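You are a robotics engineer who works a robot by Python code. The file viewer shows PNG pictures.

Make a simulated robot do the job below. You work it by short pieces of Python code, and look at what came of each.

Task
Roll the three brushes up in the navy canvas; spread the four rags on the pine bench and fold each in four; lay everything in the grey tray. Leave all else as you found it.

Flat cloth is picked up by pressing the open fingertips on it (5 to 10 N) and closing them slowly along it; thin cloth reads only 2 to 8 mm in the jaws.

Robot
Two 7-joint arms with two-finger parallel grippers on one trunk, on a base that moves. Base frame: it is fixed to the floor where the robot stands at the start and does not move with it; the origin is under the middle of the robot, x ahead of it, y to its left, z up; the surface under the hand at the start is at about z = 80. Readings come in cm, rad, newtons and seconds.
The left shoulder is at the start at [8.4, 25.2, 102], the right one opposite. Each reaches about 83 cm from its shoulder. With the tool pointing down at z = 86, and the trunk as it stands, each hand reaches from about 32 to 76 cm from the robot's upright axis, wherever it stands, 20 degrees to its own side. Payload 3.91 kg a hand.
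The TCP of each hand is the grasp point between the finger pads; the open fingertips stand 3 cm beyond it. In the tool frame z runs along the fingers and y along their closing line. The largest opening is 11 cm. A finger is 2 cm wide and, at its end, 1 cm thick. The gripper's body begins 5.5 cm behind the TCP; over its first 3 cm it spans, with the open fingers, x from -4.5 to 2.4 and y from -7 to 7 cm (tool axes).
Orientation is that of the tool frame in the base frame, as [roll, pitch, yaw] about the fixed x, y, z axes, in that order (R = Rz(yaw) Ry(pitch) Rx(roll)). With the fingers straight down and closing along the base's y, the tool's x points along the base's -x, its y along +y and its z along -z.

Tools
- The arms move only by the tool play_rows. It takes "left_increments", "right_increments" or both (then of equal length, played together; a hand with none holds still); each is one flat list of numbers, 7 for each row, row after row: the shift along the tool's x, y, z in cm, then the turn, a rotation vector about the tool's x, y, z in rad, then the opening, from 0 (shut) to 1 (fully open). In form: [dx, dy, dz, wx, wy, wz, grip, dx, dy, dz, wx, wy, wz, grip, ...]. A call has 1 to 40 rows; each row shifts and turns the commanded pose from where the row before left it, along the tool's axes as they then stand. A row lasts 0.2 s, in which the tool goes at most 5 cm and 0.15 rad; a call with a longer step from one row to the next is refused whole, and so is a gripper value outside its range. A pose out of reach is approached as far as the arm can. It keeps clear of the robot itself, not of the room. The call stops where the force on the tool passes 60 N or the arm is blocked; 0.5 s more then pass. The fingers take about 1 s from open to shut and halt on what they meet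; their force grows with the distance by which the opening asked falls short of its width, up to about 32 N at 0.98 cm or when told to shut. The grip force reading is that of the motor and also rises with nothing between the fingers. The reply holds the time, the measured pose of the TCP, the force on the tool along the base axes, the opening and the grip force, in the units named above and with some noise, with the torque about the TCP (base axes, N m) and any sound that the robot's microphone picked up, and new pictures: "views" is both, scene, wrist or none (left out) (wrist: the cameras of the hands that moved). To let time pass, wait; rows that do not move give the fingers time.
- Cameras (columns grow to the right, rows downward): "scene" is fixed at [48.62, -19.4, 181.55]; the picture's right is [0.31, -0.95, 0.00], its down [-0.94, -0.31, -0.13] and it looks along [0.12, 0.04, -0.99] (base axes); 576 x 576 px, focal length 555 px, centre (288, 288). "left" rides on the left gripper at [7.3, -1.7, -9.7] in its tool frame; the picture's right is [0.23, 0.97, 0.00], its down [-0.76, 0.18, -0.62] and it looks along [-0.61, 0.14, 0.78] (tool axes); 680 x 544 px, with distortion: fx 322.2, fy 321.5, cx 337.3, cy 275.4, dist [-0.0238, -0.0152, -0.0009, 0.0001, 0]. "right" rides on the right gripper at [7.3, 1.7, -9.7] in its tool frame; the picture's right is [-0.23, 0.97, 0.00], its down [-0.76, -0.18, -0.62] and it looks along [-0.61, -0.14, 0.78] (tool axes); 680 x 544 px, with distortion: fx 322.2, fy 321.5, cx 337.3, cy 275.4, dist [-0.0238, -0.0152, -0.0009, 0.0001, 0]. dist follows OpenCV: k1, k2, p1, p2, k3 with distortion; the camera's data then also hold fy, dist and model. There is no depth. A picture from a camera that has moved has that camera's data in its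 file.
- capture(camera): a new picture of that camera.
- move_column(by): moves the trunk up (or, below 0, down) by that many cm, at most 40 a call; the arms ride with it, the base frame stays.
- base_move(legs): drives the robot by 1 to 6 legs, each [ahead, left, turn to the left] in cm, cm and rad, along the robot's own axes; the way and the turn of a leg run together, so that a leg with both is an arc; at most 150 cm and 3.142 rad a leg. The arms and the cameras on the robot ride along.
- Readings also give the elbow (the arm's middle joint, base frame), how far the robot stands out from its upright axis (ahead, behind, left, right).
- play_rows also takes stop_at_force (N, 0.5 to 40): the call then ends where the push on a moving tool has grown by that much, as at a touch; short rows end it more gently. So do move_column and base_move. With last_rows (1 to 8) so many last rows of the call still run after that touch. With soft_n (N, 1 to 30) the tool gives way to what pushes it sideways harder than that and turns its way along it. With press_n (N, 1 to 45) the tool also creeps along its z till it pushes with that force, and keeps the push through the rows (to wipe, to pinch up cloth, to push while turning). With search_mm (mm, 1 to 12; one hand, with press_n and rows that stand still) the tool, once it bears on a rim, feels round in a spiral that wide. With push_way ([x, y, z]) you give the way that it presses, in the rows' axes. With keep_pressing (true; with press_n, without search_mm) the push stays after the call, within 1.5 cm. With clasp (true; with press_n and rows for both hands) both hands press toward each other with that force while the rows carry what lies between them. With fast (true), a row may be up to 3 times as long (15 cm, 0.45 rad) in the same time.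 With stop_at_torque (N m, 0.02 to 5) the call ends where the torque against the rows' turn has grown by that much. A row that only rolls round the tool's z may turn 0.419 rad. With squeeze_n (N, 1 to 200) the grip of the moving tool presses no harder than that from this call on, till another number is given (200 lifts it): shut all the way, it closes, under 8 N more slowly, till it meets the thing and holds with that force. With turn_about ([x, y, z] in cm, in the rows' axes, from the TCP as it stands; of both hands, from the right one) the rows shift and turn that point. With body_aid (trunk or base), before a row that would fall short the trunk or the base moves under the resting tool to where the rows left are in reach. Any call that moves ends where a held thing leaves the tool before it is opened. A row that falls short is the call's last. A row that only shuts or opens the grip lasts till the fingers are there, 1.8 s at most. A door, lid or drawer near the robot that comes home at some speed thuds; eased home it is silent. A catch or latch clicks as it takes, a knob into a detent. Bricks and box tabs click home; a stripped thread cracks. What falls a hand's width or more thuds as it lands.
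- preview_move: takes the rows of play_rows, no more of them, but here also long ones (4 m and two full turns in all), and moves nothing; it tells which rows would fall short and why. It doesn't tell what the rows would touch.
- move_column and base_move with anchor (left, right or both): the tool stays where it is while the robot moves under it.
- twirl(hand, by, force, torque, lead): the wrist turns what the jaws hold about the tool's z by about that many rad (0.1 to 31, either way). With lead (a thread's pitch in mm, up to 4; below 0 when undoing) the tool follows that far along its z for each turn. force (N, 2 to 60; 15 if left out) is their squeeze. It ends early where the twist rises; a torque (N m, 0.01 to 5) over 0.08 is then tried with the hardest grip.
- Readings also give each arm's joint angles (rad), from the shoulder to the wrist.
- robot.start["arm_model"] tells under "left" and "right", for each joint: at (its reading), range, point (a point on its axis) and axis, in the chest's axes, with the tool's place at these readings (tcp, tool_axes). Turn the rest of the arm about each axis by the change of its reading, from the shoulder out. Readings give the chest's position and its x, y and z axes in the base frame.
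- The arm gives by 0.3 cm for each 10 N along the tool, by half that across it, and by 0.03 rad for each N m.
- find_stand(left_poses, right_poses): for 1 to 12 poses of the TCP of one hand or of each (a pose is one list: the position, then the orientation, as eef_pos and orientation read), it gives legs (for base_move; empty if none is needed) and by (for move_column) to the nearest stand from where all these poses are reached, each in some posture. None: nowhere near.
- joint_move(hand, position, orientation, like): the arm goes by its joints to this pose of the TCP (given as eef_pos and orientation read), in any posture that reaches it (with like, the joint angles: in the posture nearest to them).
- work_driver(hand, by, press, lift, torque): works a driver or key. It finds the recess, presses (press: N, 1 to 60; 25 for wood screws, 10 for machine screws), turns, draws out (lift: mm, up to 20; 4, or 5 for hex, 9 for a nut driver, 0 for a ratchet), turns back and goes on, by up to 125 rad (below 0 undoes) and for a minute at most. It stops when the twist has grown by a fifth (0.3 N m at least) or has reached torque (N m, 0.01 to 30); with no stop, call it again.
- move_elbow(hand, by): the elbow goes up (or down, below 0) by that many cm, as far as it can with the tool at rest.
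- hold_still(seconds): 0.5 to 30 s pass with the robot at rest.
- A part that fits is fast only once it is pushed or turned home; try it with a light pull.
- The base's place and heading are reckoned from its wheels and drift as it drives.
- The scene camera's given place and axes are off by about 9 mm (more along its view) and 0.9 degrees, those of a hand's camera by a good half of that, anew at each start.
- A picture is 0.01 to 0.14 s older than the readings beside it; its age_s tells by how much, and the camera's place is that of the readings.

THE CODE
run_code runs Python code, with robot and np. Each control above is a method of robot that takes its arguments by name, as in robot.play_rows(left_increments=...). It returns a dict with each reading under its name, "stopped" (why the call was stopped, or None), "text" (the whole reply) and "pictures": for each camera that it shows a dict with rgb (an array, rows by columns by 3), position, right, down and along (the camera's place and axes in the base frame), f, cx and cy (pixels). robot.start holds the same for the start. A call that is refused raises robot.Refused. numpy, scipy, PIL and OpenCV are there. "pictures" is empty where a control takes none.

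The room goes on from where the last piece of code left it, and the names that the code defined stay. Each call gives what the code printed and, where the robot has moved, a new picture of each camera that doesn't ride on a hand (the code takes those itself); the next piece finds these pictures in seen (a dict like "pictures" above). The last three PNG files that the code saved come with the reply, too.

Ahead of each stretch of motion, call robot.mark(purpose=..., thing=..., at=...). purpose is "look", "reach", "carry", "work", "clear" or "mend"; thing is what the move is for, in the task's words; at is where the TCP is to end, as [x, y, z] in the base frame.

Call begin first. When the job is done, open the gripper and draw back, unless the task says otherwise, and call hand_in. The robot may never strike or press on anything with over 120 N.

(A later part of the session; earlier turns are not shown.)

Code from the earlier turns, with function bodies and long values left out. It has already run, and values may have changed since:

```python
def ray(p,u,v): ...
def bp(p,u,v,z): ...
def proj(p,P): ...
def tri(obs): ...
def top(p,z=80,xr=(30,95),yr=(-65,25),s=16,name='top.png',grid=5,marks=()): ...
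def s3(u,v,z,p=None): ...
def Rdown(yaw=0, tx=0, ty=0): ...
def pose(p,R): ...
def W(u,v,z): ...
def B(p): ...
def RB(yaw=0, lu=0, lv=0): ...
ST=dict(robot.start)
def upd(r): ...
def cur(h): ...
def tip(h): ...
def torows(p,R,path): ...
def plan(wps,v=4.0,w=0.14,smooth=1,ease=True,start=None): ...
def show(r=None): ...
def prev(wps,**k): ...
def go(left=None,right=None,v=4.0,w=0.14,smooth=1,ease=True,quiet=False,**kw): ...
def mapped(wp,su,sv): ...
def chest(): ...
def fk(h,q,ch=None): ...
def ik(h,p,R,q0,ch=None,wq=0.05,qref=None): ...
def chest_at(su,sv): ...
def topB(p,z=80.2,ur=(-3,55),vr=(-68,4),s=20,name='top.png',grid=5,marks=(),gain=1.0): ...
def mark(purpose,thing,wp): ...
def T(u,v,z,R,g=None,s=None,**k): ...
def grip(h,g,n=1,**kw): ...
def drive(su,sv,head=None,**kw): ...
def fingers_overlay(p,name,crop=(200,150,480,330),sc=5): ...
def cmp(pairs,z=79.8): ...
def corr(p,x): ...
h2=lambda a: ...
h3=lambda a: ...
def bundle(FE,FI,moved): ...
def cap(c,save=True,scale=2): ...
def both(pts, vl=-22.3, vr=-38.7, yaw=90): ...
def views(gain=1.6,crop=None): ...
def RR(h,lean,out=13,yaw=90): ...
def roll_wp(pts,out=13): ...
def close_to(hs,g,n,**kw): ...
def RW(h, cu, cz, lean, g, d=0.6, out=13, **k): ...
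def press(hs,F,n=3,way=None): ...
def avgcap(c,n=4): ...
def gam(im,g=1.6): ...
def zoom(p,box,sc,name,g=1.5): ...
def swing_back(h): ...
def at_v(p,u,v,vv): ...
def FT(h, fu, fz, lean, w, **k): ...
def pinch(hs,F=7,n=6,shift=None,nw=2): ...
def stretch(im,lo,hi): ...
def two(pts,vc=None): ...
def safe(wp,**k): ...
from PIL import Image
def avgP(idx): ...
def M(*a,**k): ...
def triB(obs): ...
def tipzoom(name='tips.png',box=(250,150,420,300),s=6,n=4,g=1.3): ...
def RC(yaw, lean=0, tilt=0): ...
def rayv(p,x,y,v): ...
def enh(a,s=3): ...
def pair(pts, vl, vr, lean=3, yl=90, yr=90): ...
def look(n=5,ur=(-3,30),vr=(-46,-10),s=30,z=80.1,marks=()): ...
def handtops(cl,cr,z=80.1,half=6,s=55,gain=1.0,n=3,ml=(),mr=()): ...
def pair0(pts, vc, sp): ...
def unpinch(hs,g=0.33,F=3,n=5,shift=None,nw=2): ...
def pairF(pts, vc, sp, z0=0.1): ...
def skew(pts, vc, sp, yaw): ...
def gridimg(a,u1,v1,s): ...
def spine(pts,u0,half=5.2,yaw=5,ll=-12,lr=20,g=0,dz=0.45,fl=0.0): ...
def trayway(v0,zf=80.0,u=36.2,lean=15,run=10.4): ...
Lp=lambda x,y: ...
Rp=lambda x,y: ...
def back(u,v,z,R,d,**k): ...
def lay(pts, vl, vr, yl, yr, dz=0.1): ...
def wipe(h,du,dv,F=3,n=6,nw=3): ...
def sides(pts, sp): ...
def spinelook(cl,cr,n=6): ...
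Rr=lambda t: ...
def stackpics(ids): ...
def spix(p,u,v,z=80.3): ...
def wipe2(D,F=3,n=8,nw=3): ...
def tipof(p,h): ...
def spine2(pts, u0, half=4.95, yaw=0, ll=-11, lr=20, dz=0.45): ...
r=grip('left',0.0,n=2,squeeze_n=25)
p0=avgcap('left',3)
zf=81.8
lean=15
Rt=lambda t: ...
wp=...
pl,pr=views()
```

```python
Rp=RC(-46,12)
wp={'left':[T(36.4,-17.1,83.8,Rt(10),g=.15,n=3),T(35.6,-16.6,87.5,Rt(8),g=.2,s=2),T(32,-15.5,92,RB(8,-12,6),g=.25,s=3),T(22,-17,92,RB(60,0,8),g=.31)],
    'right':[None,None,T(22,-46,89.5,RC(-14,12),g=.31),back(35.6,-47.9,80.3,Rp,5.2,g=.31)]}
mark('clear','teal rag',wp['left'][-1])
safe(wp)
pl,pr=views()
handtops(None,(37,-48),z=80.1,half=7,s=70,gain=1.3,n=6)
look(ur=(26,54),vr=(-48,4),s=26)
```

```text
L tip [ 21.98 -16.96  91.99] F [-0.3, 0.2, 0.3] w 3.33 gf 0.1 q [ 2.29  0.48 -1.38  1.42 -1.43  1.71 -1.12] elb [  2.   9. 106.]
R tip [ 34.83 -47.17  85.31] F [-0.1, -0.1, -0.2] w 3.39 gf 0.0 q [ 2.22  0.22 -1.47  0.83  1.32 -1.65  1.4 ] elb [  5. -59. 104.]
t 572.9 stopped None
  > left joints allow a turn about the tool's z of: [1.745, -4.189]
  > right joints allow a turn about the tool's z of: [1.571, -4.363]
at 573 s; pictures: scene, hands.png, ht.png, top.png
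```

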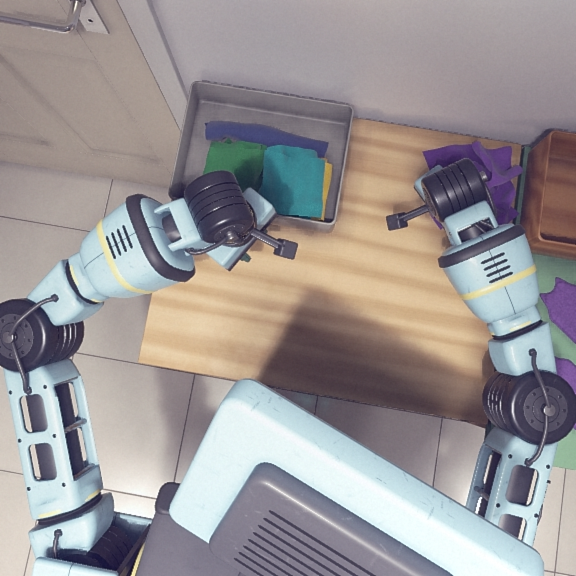

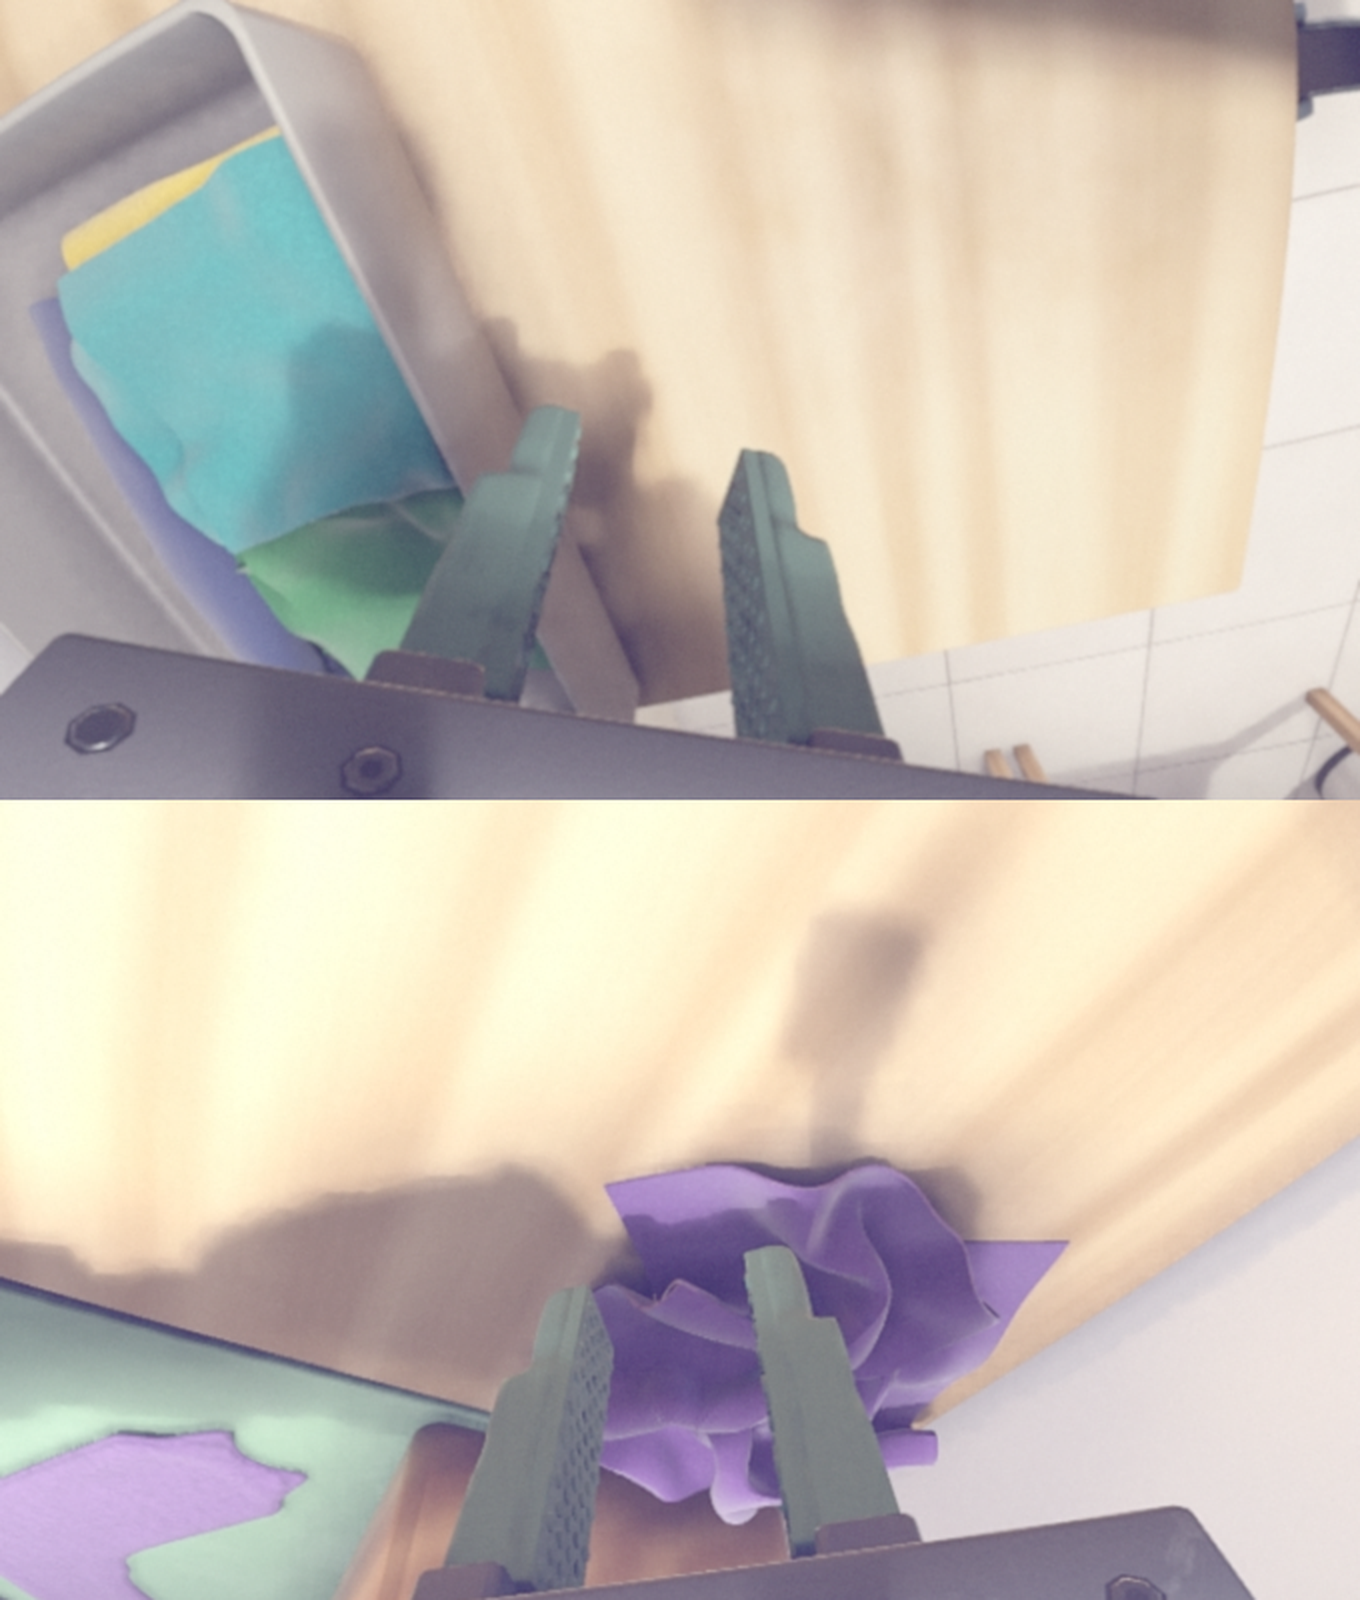

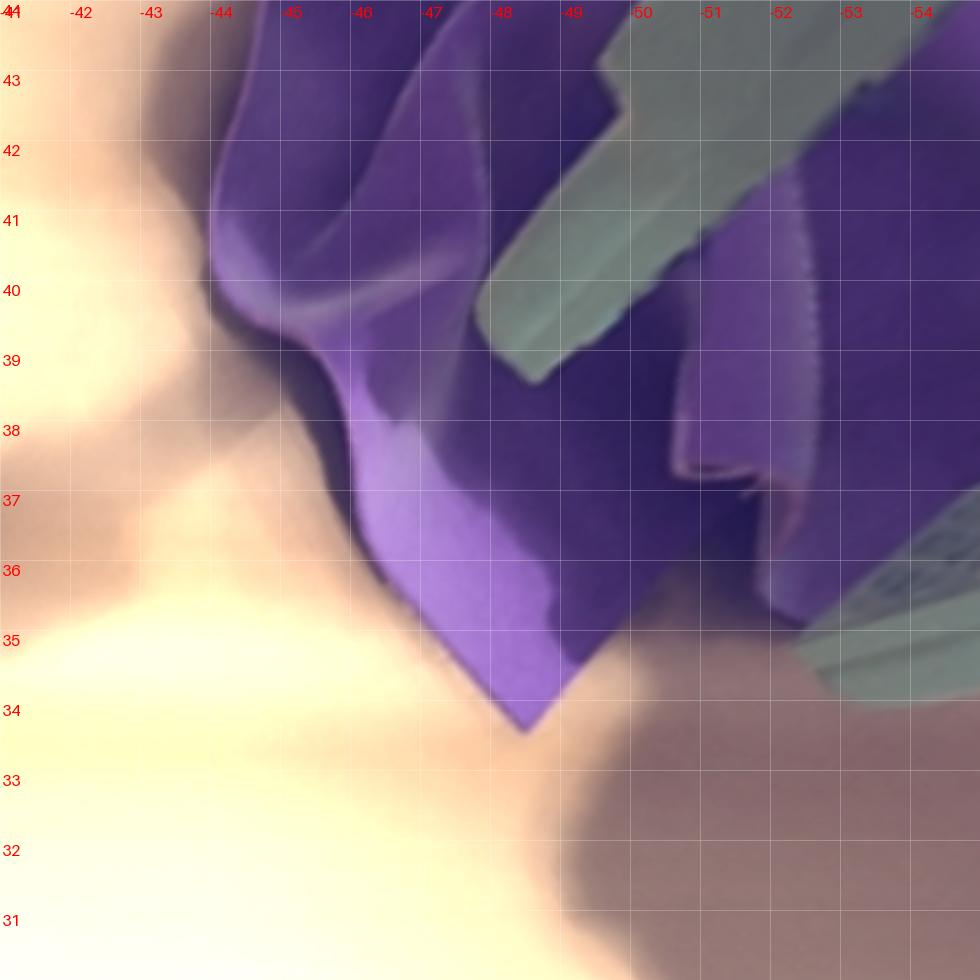

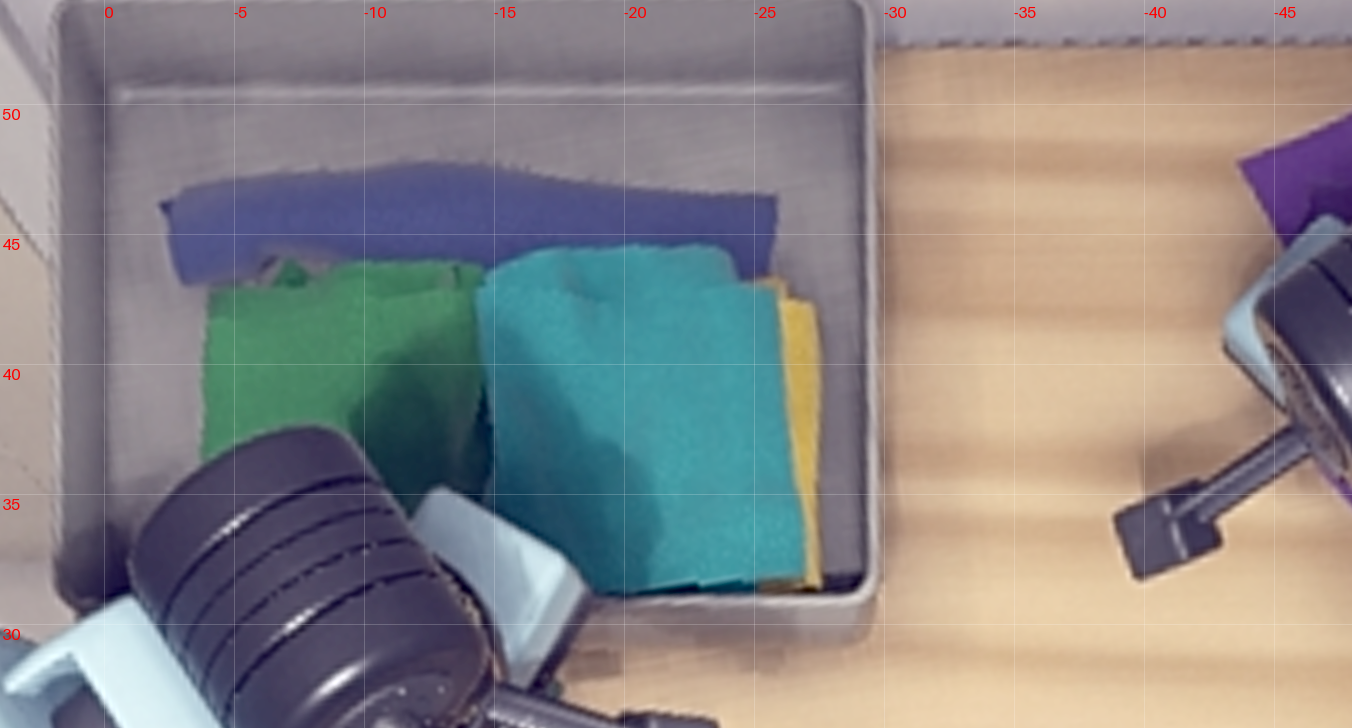

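```python
Rp=RC(-48,12)
wp={'right':[T(35.6,-47.35,80.6,Rp,g=.31,s=1.8)]}
mark('reach','purple rag',wp['right'][-1])
safe(wp,quiet=True)
p0=cap('right',False)
pinch(['right'],F=7,n=7,nw=3,shift={'right':(1.1,1.0)})
p1=cap('right',False)
Image.fromarray(np.vstack([np.array(enh(p['rgb'][120:340,180:500],4)) for p in (p0,p1)])).save('a.png')
```

```text
L tip [ 21.97 -16.94  92.01] F [-0.1, 0.1, 0.6] w 3.33 gf 0.0 q [ 2.29  0.48 -1.38  1.42 -1.43  1.71 -1.13] elb [  2.   9. 106.]
R tip [ 36.83 -46.6   79.92] F [-1.3, -1.0, 7.0] w 0.21 gf 31.7 q [ 2.14  0.12 -1.47  0.63  1.26 -1.54  1.35] elb [  5. -56. 101.]
t 576.6 stopped None
  > right joints allow a turn about the tool's z of: [1.571, -4.363]
at 577 s; pictures: scene, a.png
```

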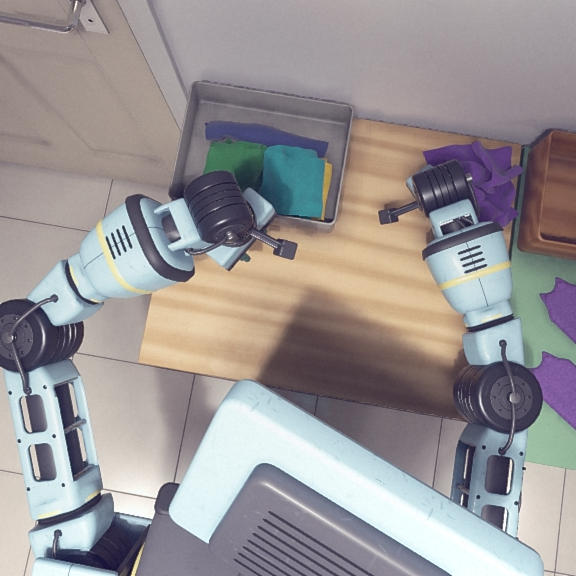

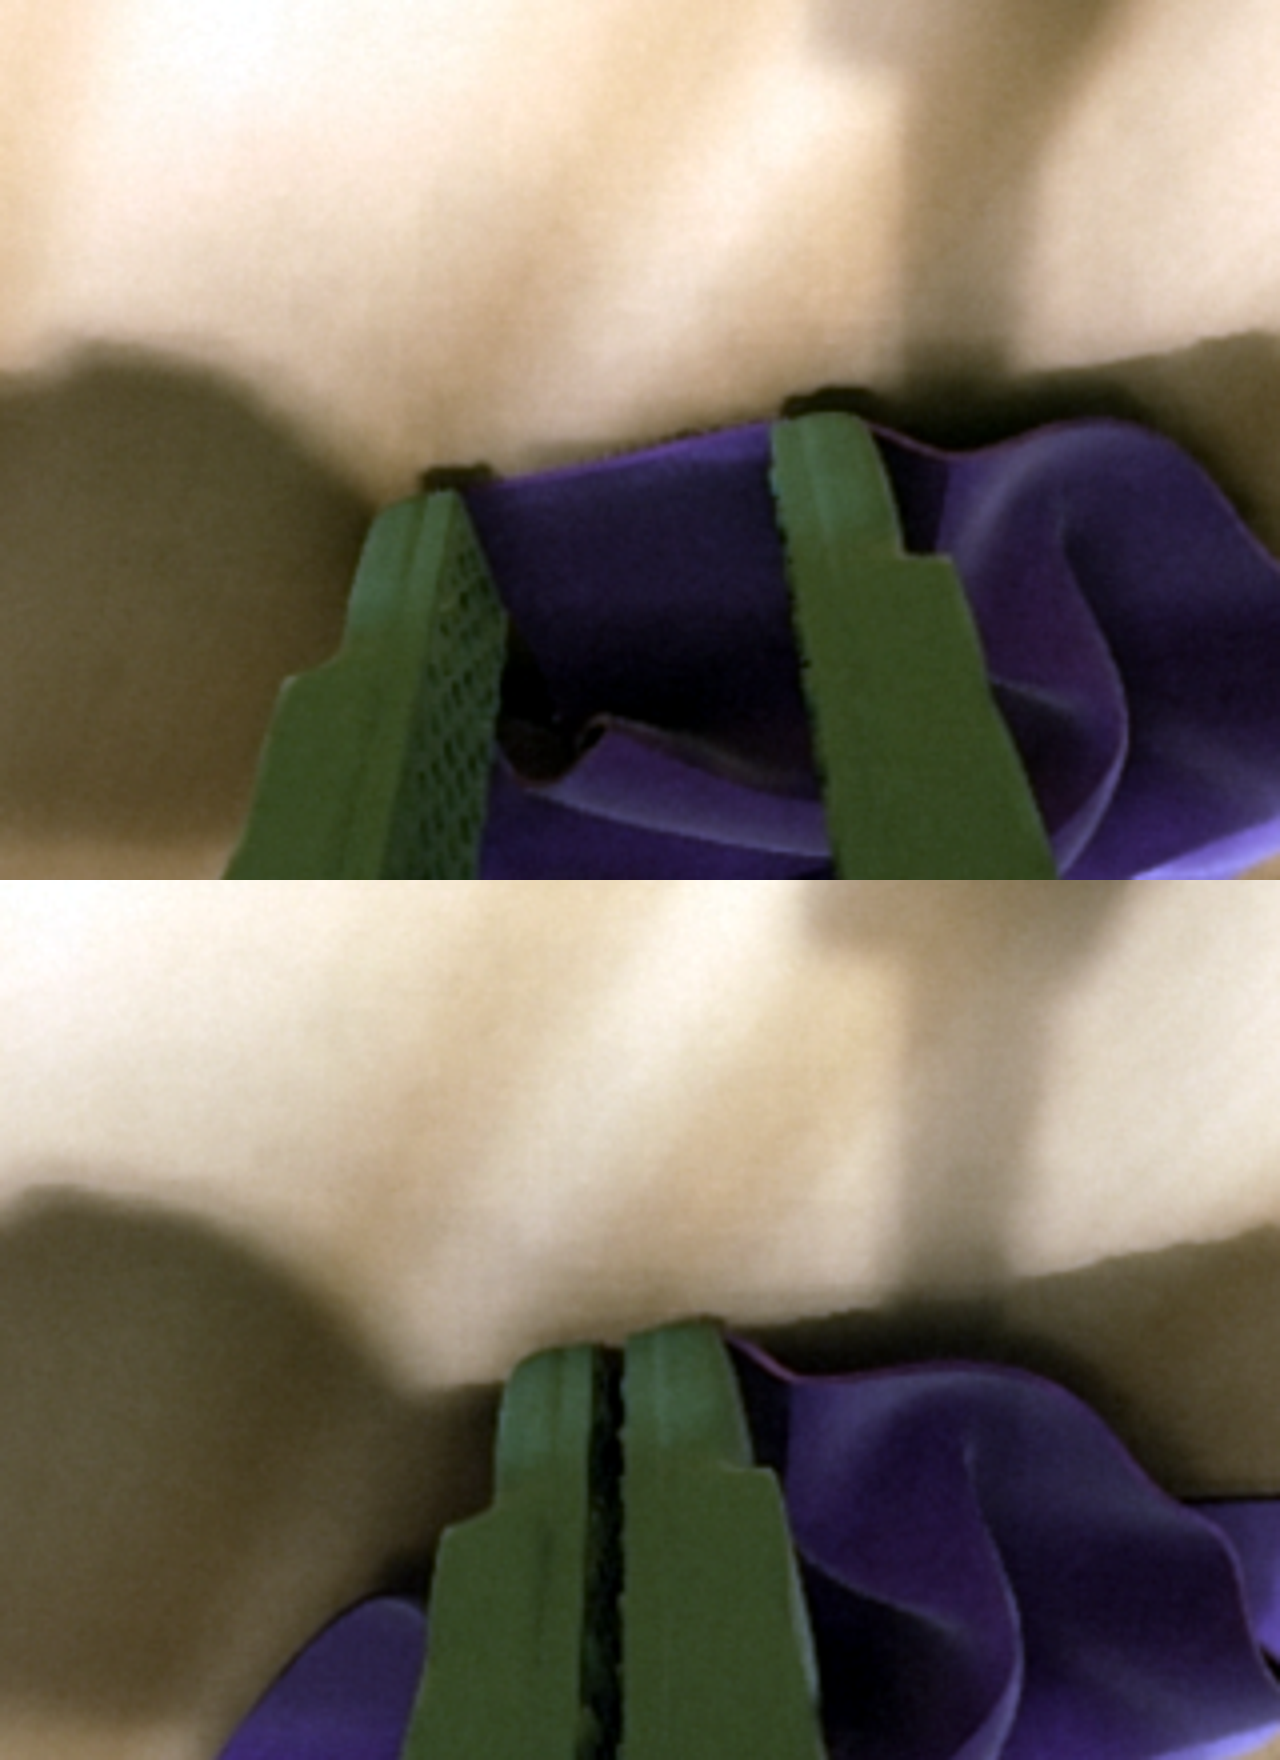

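```python
wp={'right':[T(34,-45.6,81.8,RC(-48,12),g=0,s=1.5),T(22,-42.8,82.6,RC(-46,8),g=0,s=3),T(9,-43.5,82.6,RC(-42,4),g=0,s=3)]}
mark('work','purple rag',wp['right'][-1])
safe(wp)
pl,pr=views()
look(ur=(4,50),vr=(-64,-24),s=26)
```

```text
L tip [ 22.02 -16.92  91.97] F [-0.1, 0.1, 0.5] w 3.33 gf 0.1 q [ 2.29  0.48 -1.38  1.42 -1.43  1.71 -1.13] elb [  2.   9. 106.]
R tip [  9.06 -43.42  82.33] F [-0.1, 0.0, -0.6] w 0.21 gf 31.8 q [ 2.12  0.64 -1.42  2.06  1.52 -1.74  2.15] elb [  1. -72. 100.]
t 580.0 stopped None
  > right joints allow a turn about the tool's z of: [0.873, -5.061]
at 580 s; pictures: scene, hands.png, top.png
```

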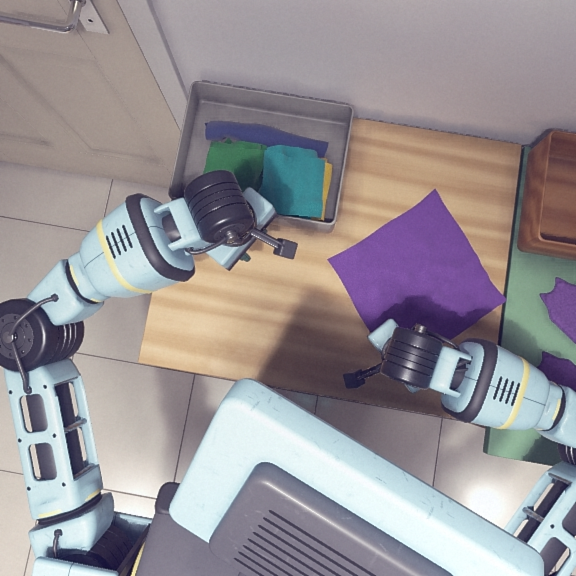

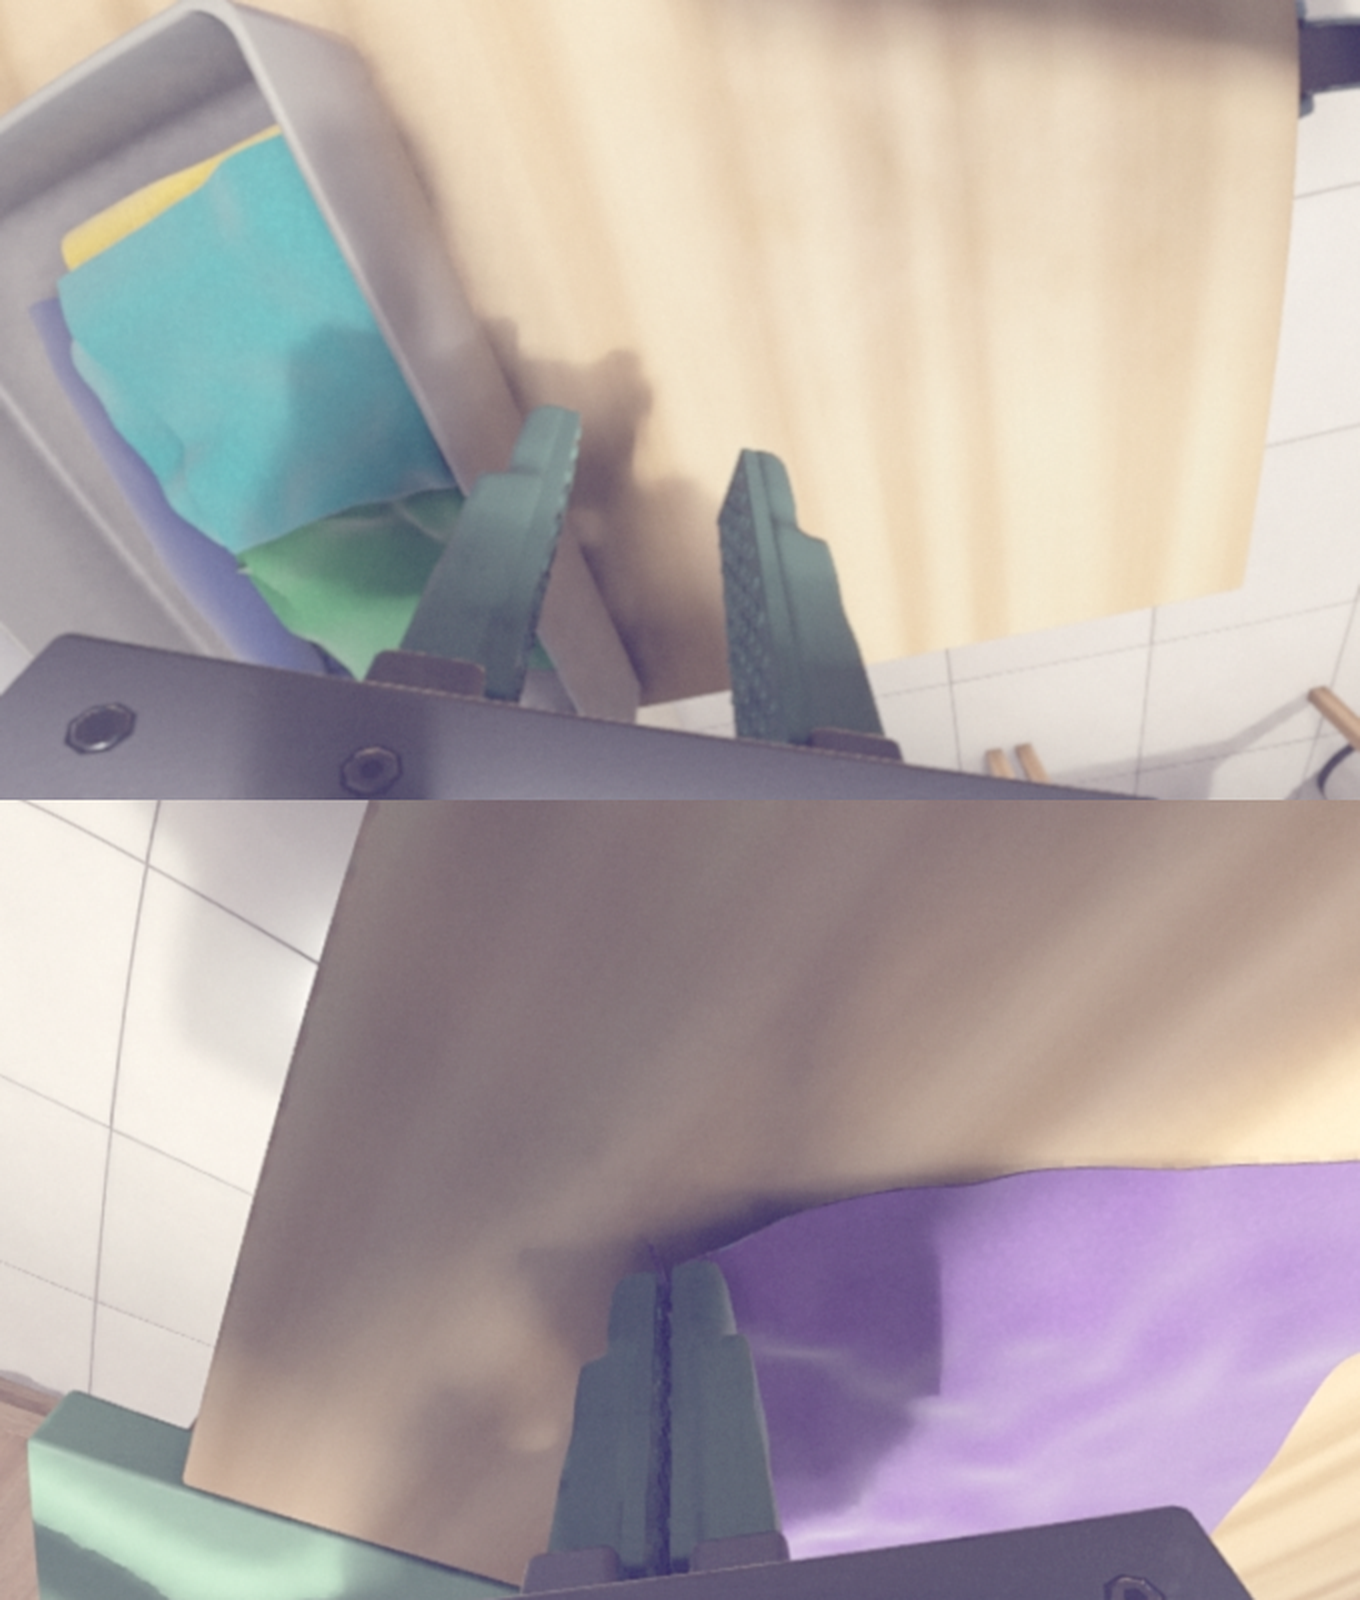

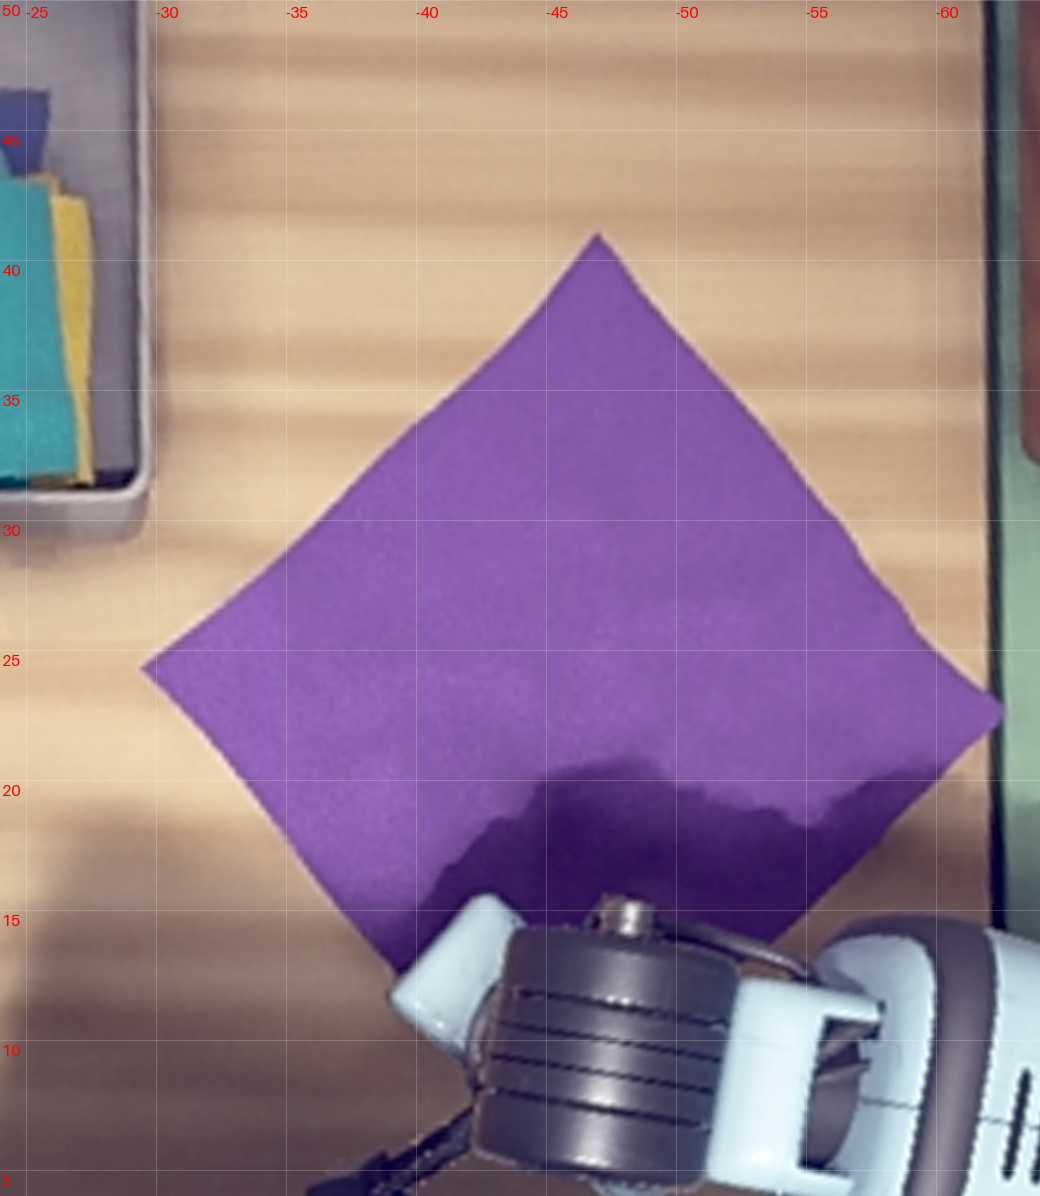

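```python
wp={'right':[T(7.3,-40.6,81.6,RC(-48,3),g=0,s=2),T(6,-38.3,80.45,RC(-55,0),g=0,s=1.4)]}
mark('work','purple rag',wp['right'][-1])
safe(wp)
ps=look(ur=(-2,44),vr=(-64,-20),s=26)
pr=avgcap('right',4); enh(pr['rgb'][100:400,150:680],2.5).save('a.png')
```

```text
L tip [ 22.02 -16.94  91.98] F [-0.2, 0.1, 0.5] w 3.33 gf 0.0 q [ 2.29  0.48 -1.38  1.42 -1.43  1.71 -1.13] elb [  2.   9. 106.]
R tip [  6.   -38.26  80.49] F [0.2, 0.2, 1.9] w 0.21 gf 32.2 q [ 2.06  0.52 -1.42  2.07  1.52 -1.71  2.51] elb [  2. -69.  98.]
t 581.6 stopped None
  > right joints allow a turn about the tool's z of: [0.524, -5.411]
at 582 s; pictures: scene, top.png, a.png
```

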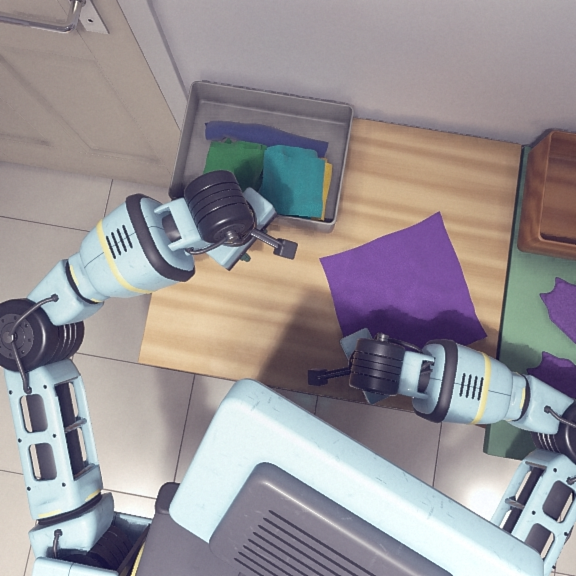

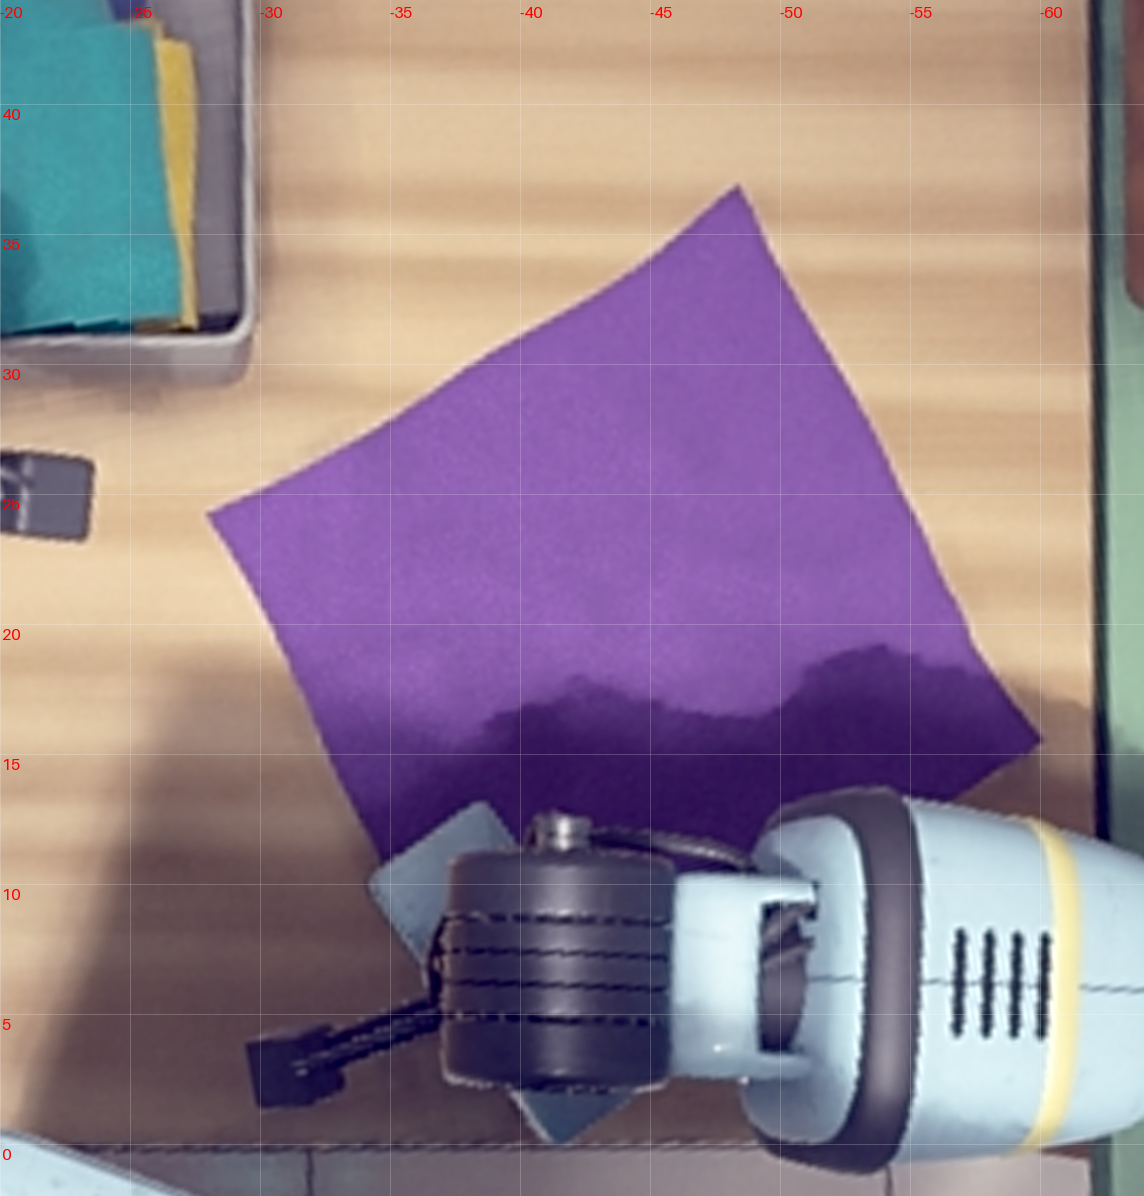

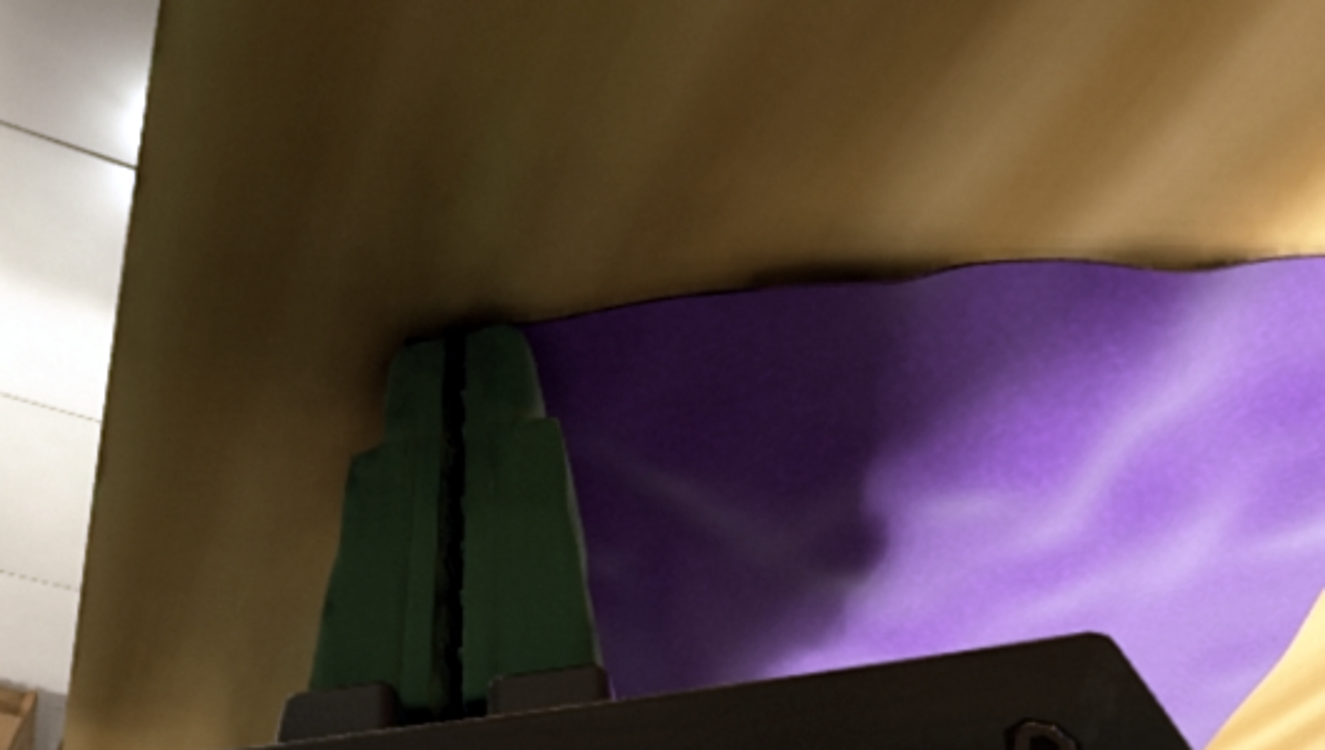

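```python
mark('clear','purple rag',W(24,-54,88))
unpinch(['right'],shift={'right':(-1.5,-0.85)})
wp={'right':[T(4.6,-39.3,83.2,RC(-56,0),g=.31,s=2),T(15,-50,86,RC(-60,0),g=.31),T(26.5,-54.6,85,RC(-61,0),g=.31)],
    'left':[T(20.5,-19,91,RB(72,0,6),g=.31),T(16.5,-26,88,RB(98,0,3),g=.31),T(13.8,-32.6,85,RB(118,0,0),g=.31)]}
mark('reach','purple rag',T(26.8,-53.6,80.4,RC(-61)))
safe(wp)
pl,pr=views()
handtops((13,-34),(26,-54),z=80.1,half=13,s=30,gain=1.3,n=6)
ps=look(ur=(-2,44),vr=(-64,-20),s=26)
```

```text
L tip [ 22.02 -16.93  91.97] F [-0.2, 0.2, 0.5] w 3.33 gf 0.0 q [ 2.29  0.48 -1.38  1.42 -1.43  1.71 -1.13] elb [  2.   9. 106.]
R tip [  4.49 -39.12  80.13] F [0.1, 0.0, 0.1] w 3.62 gf 0.0 q [ 2.05  0.55 -1.42  2.14  1.52 -1.71  2.54] elb [  2. -70.  98.]
t 583.4 stopped None
  > right joints allow a turn about the tool's z of: [0.524, -5.411]
L tip [ 13.82 -32.66  85.04] F [-0.7, 0.4, 0.4] w 3.33 gf 0.1 q [ 2.26  0.12 -1.51  1.5  -1.49  1.64  0.3 ] elb [  5.  -3. 105.]
R tip [ 26.61 -54.55  84.9 ] F [-0.2, 0.0, -0.3] w 3.32 gf 0.0 q [ 2.16  0.6  -1.37  1.28  1.51 -1.75  1.73] elb [  1. -71. 102.]
t 586.3 stopped None
  > left joints allow a turn about the tool's z of: [3.142, -3.142]
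  > right joints allow a turn about the tool's z of: [1.222, -4.712]
at 586 s; pictures: scene, hands.png, ht.png, top.png
```

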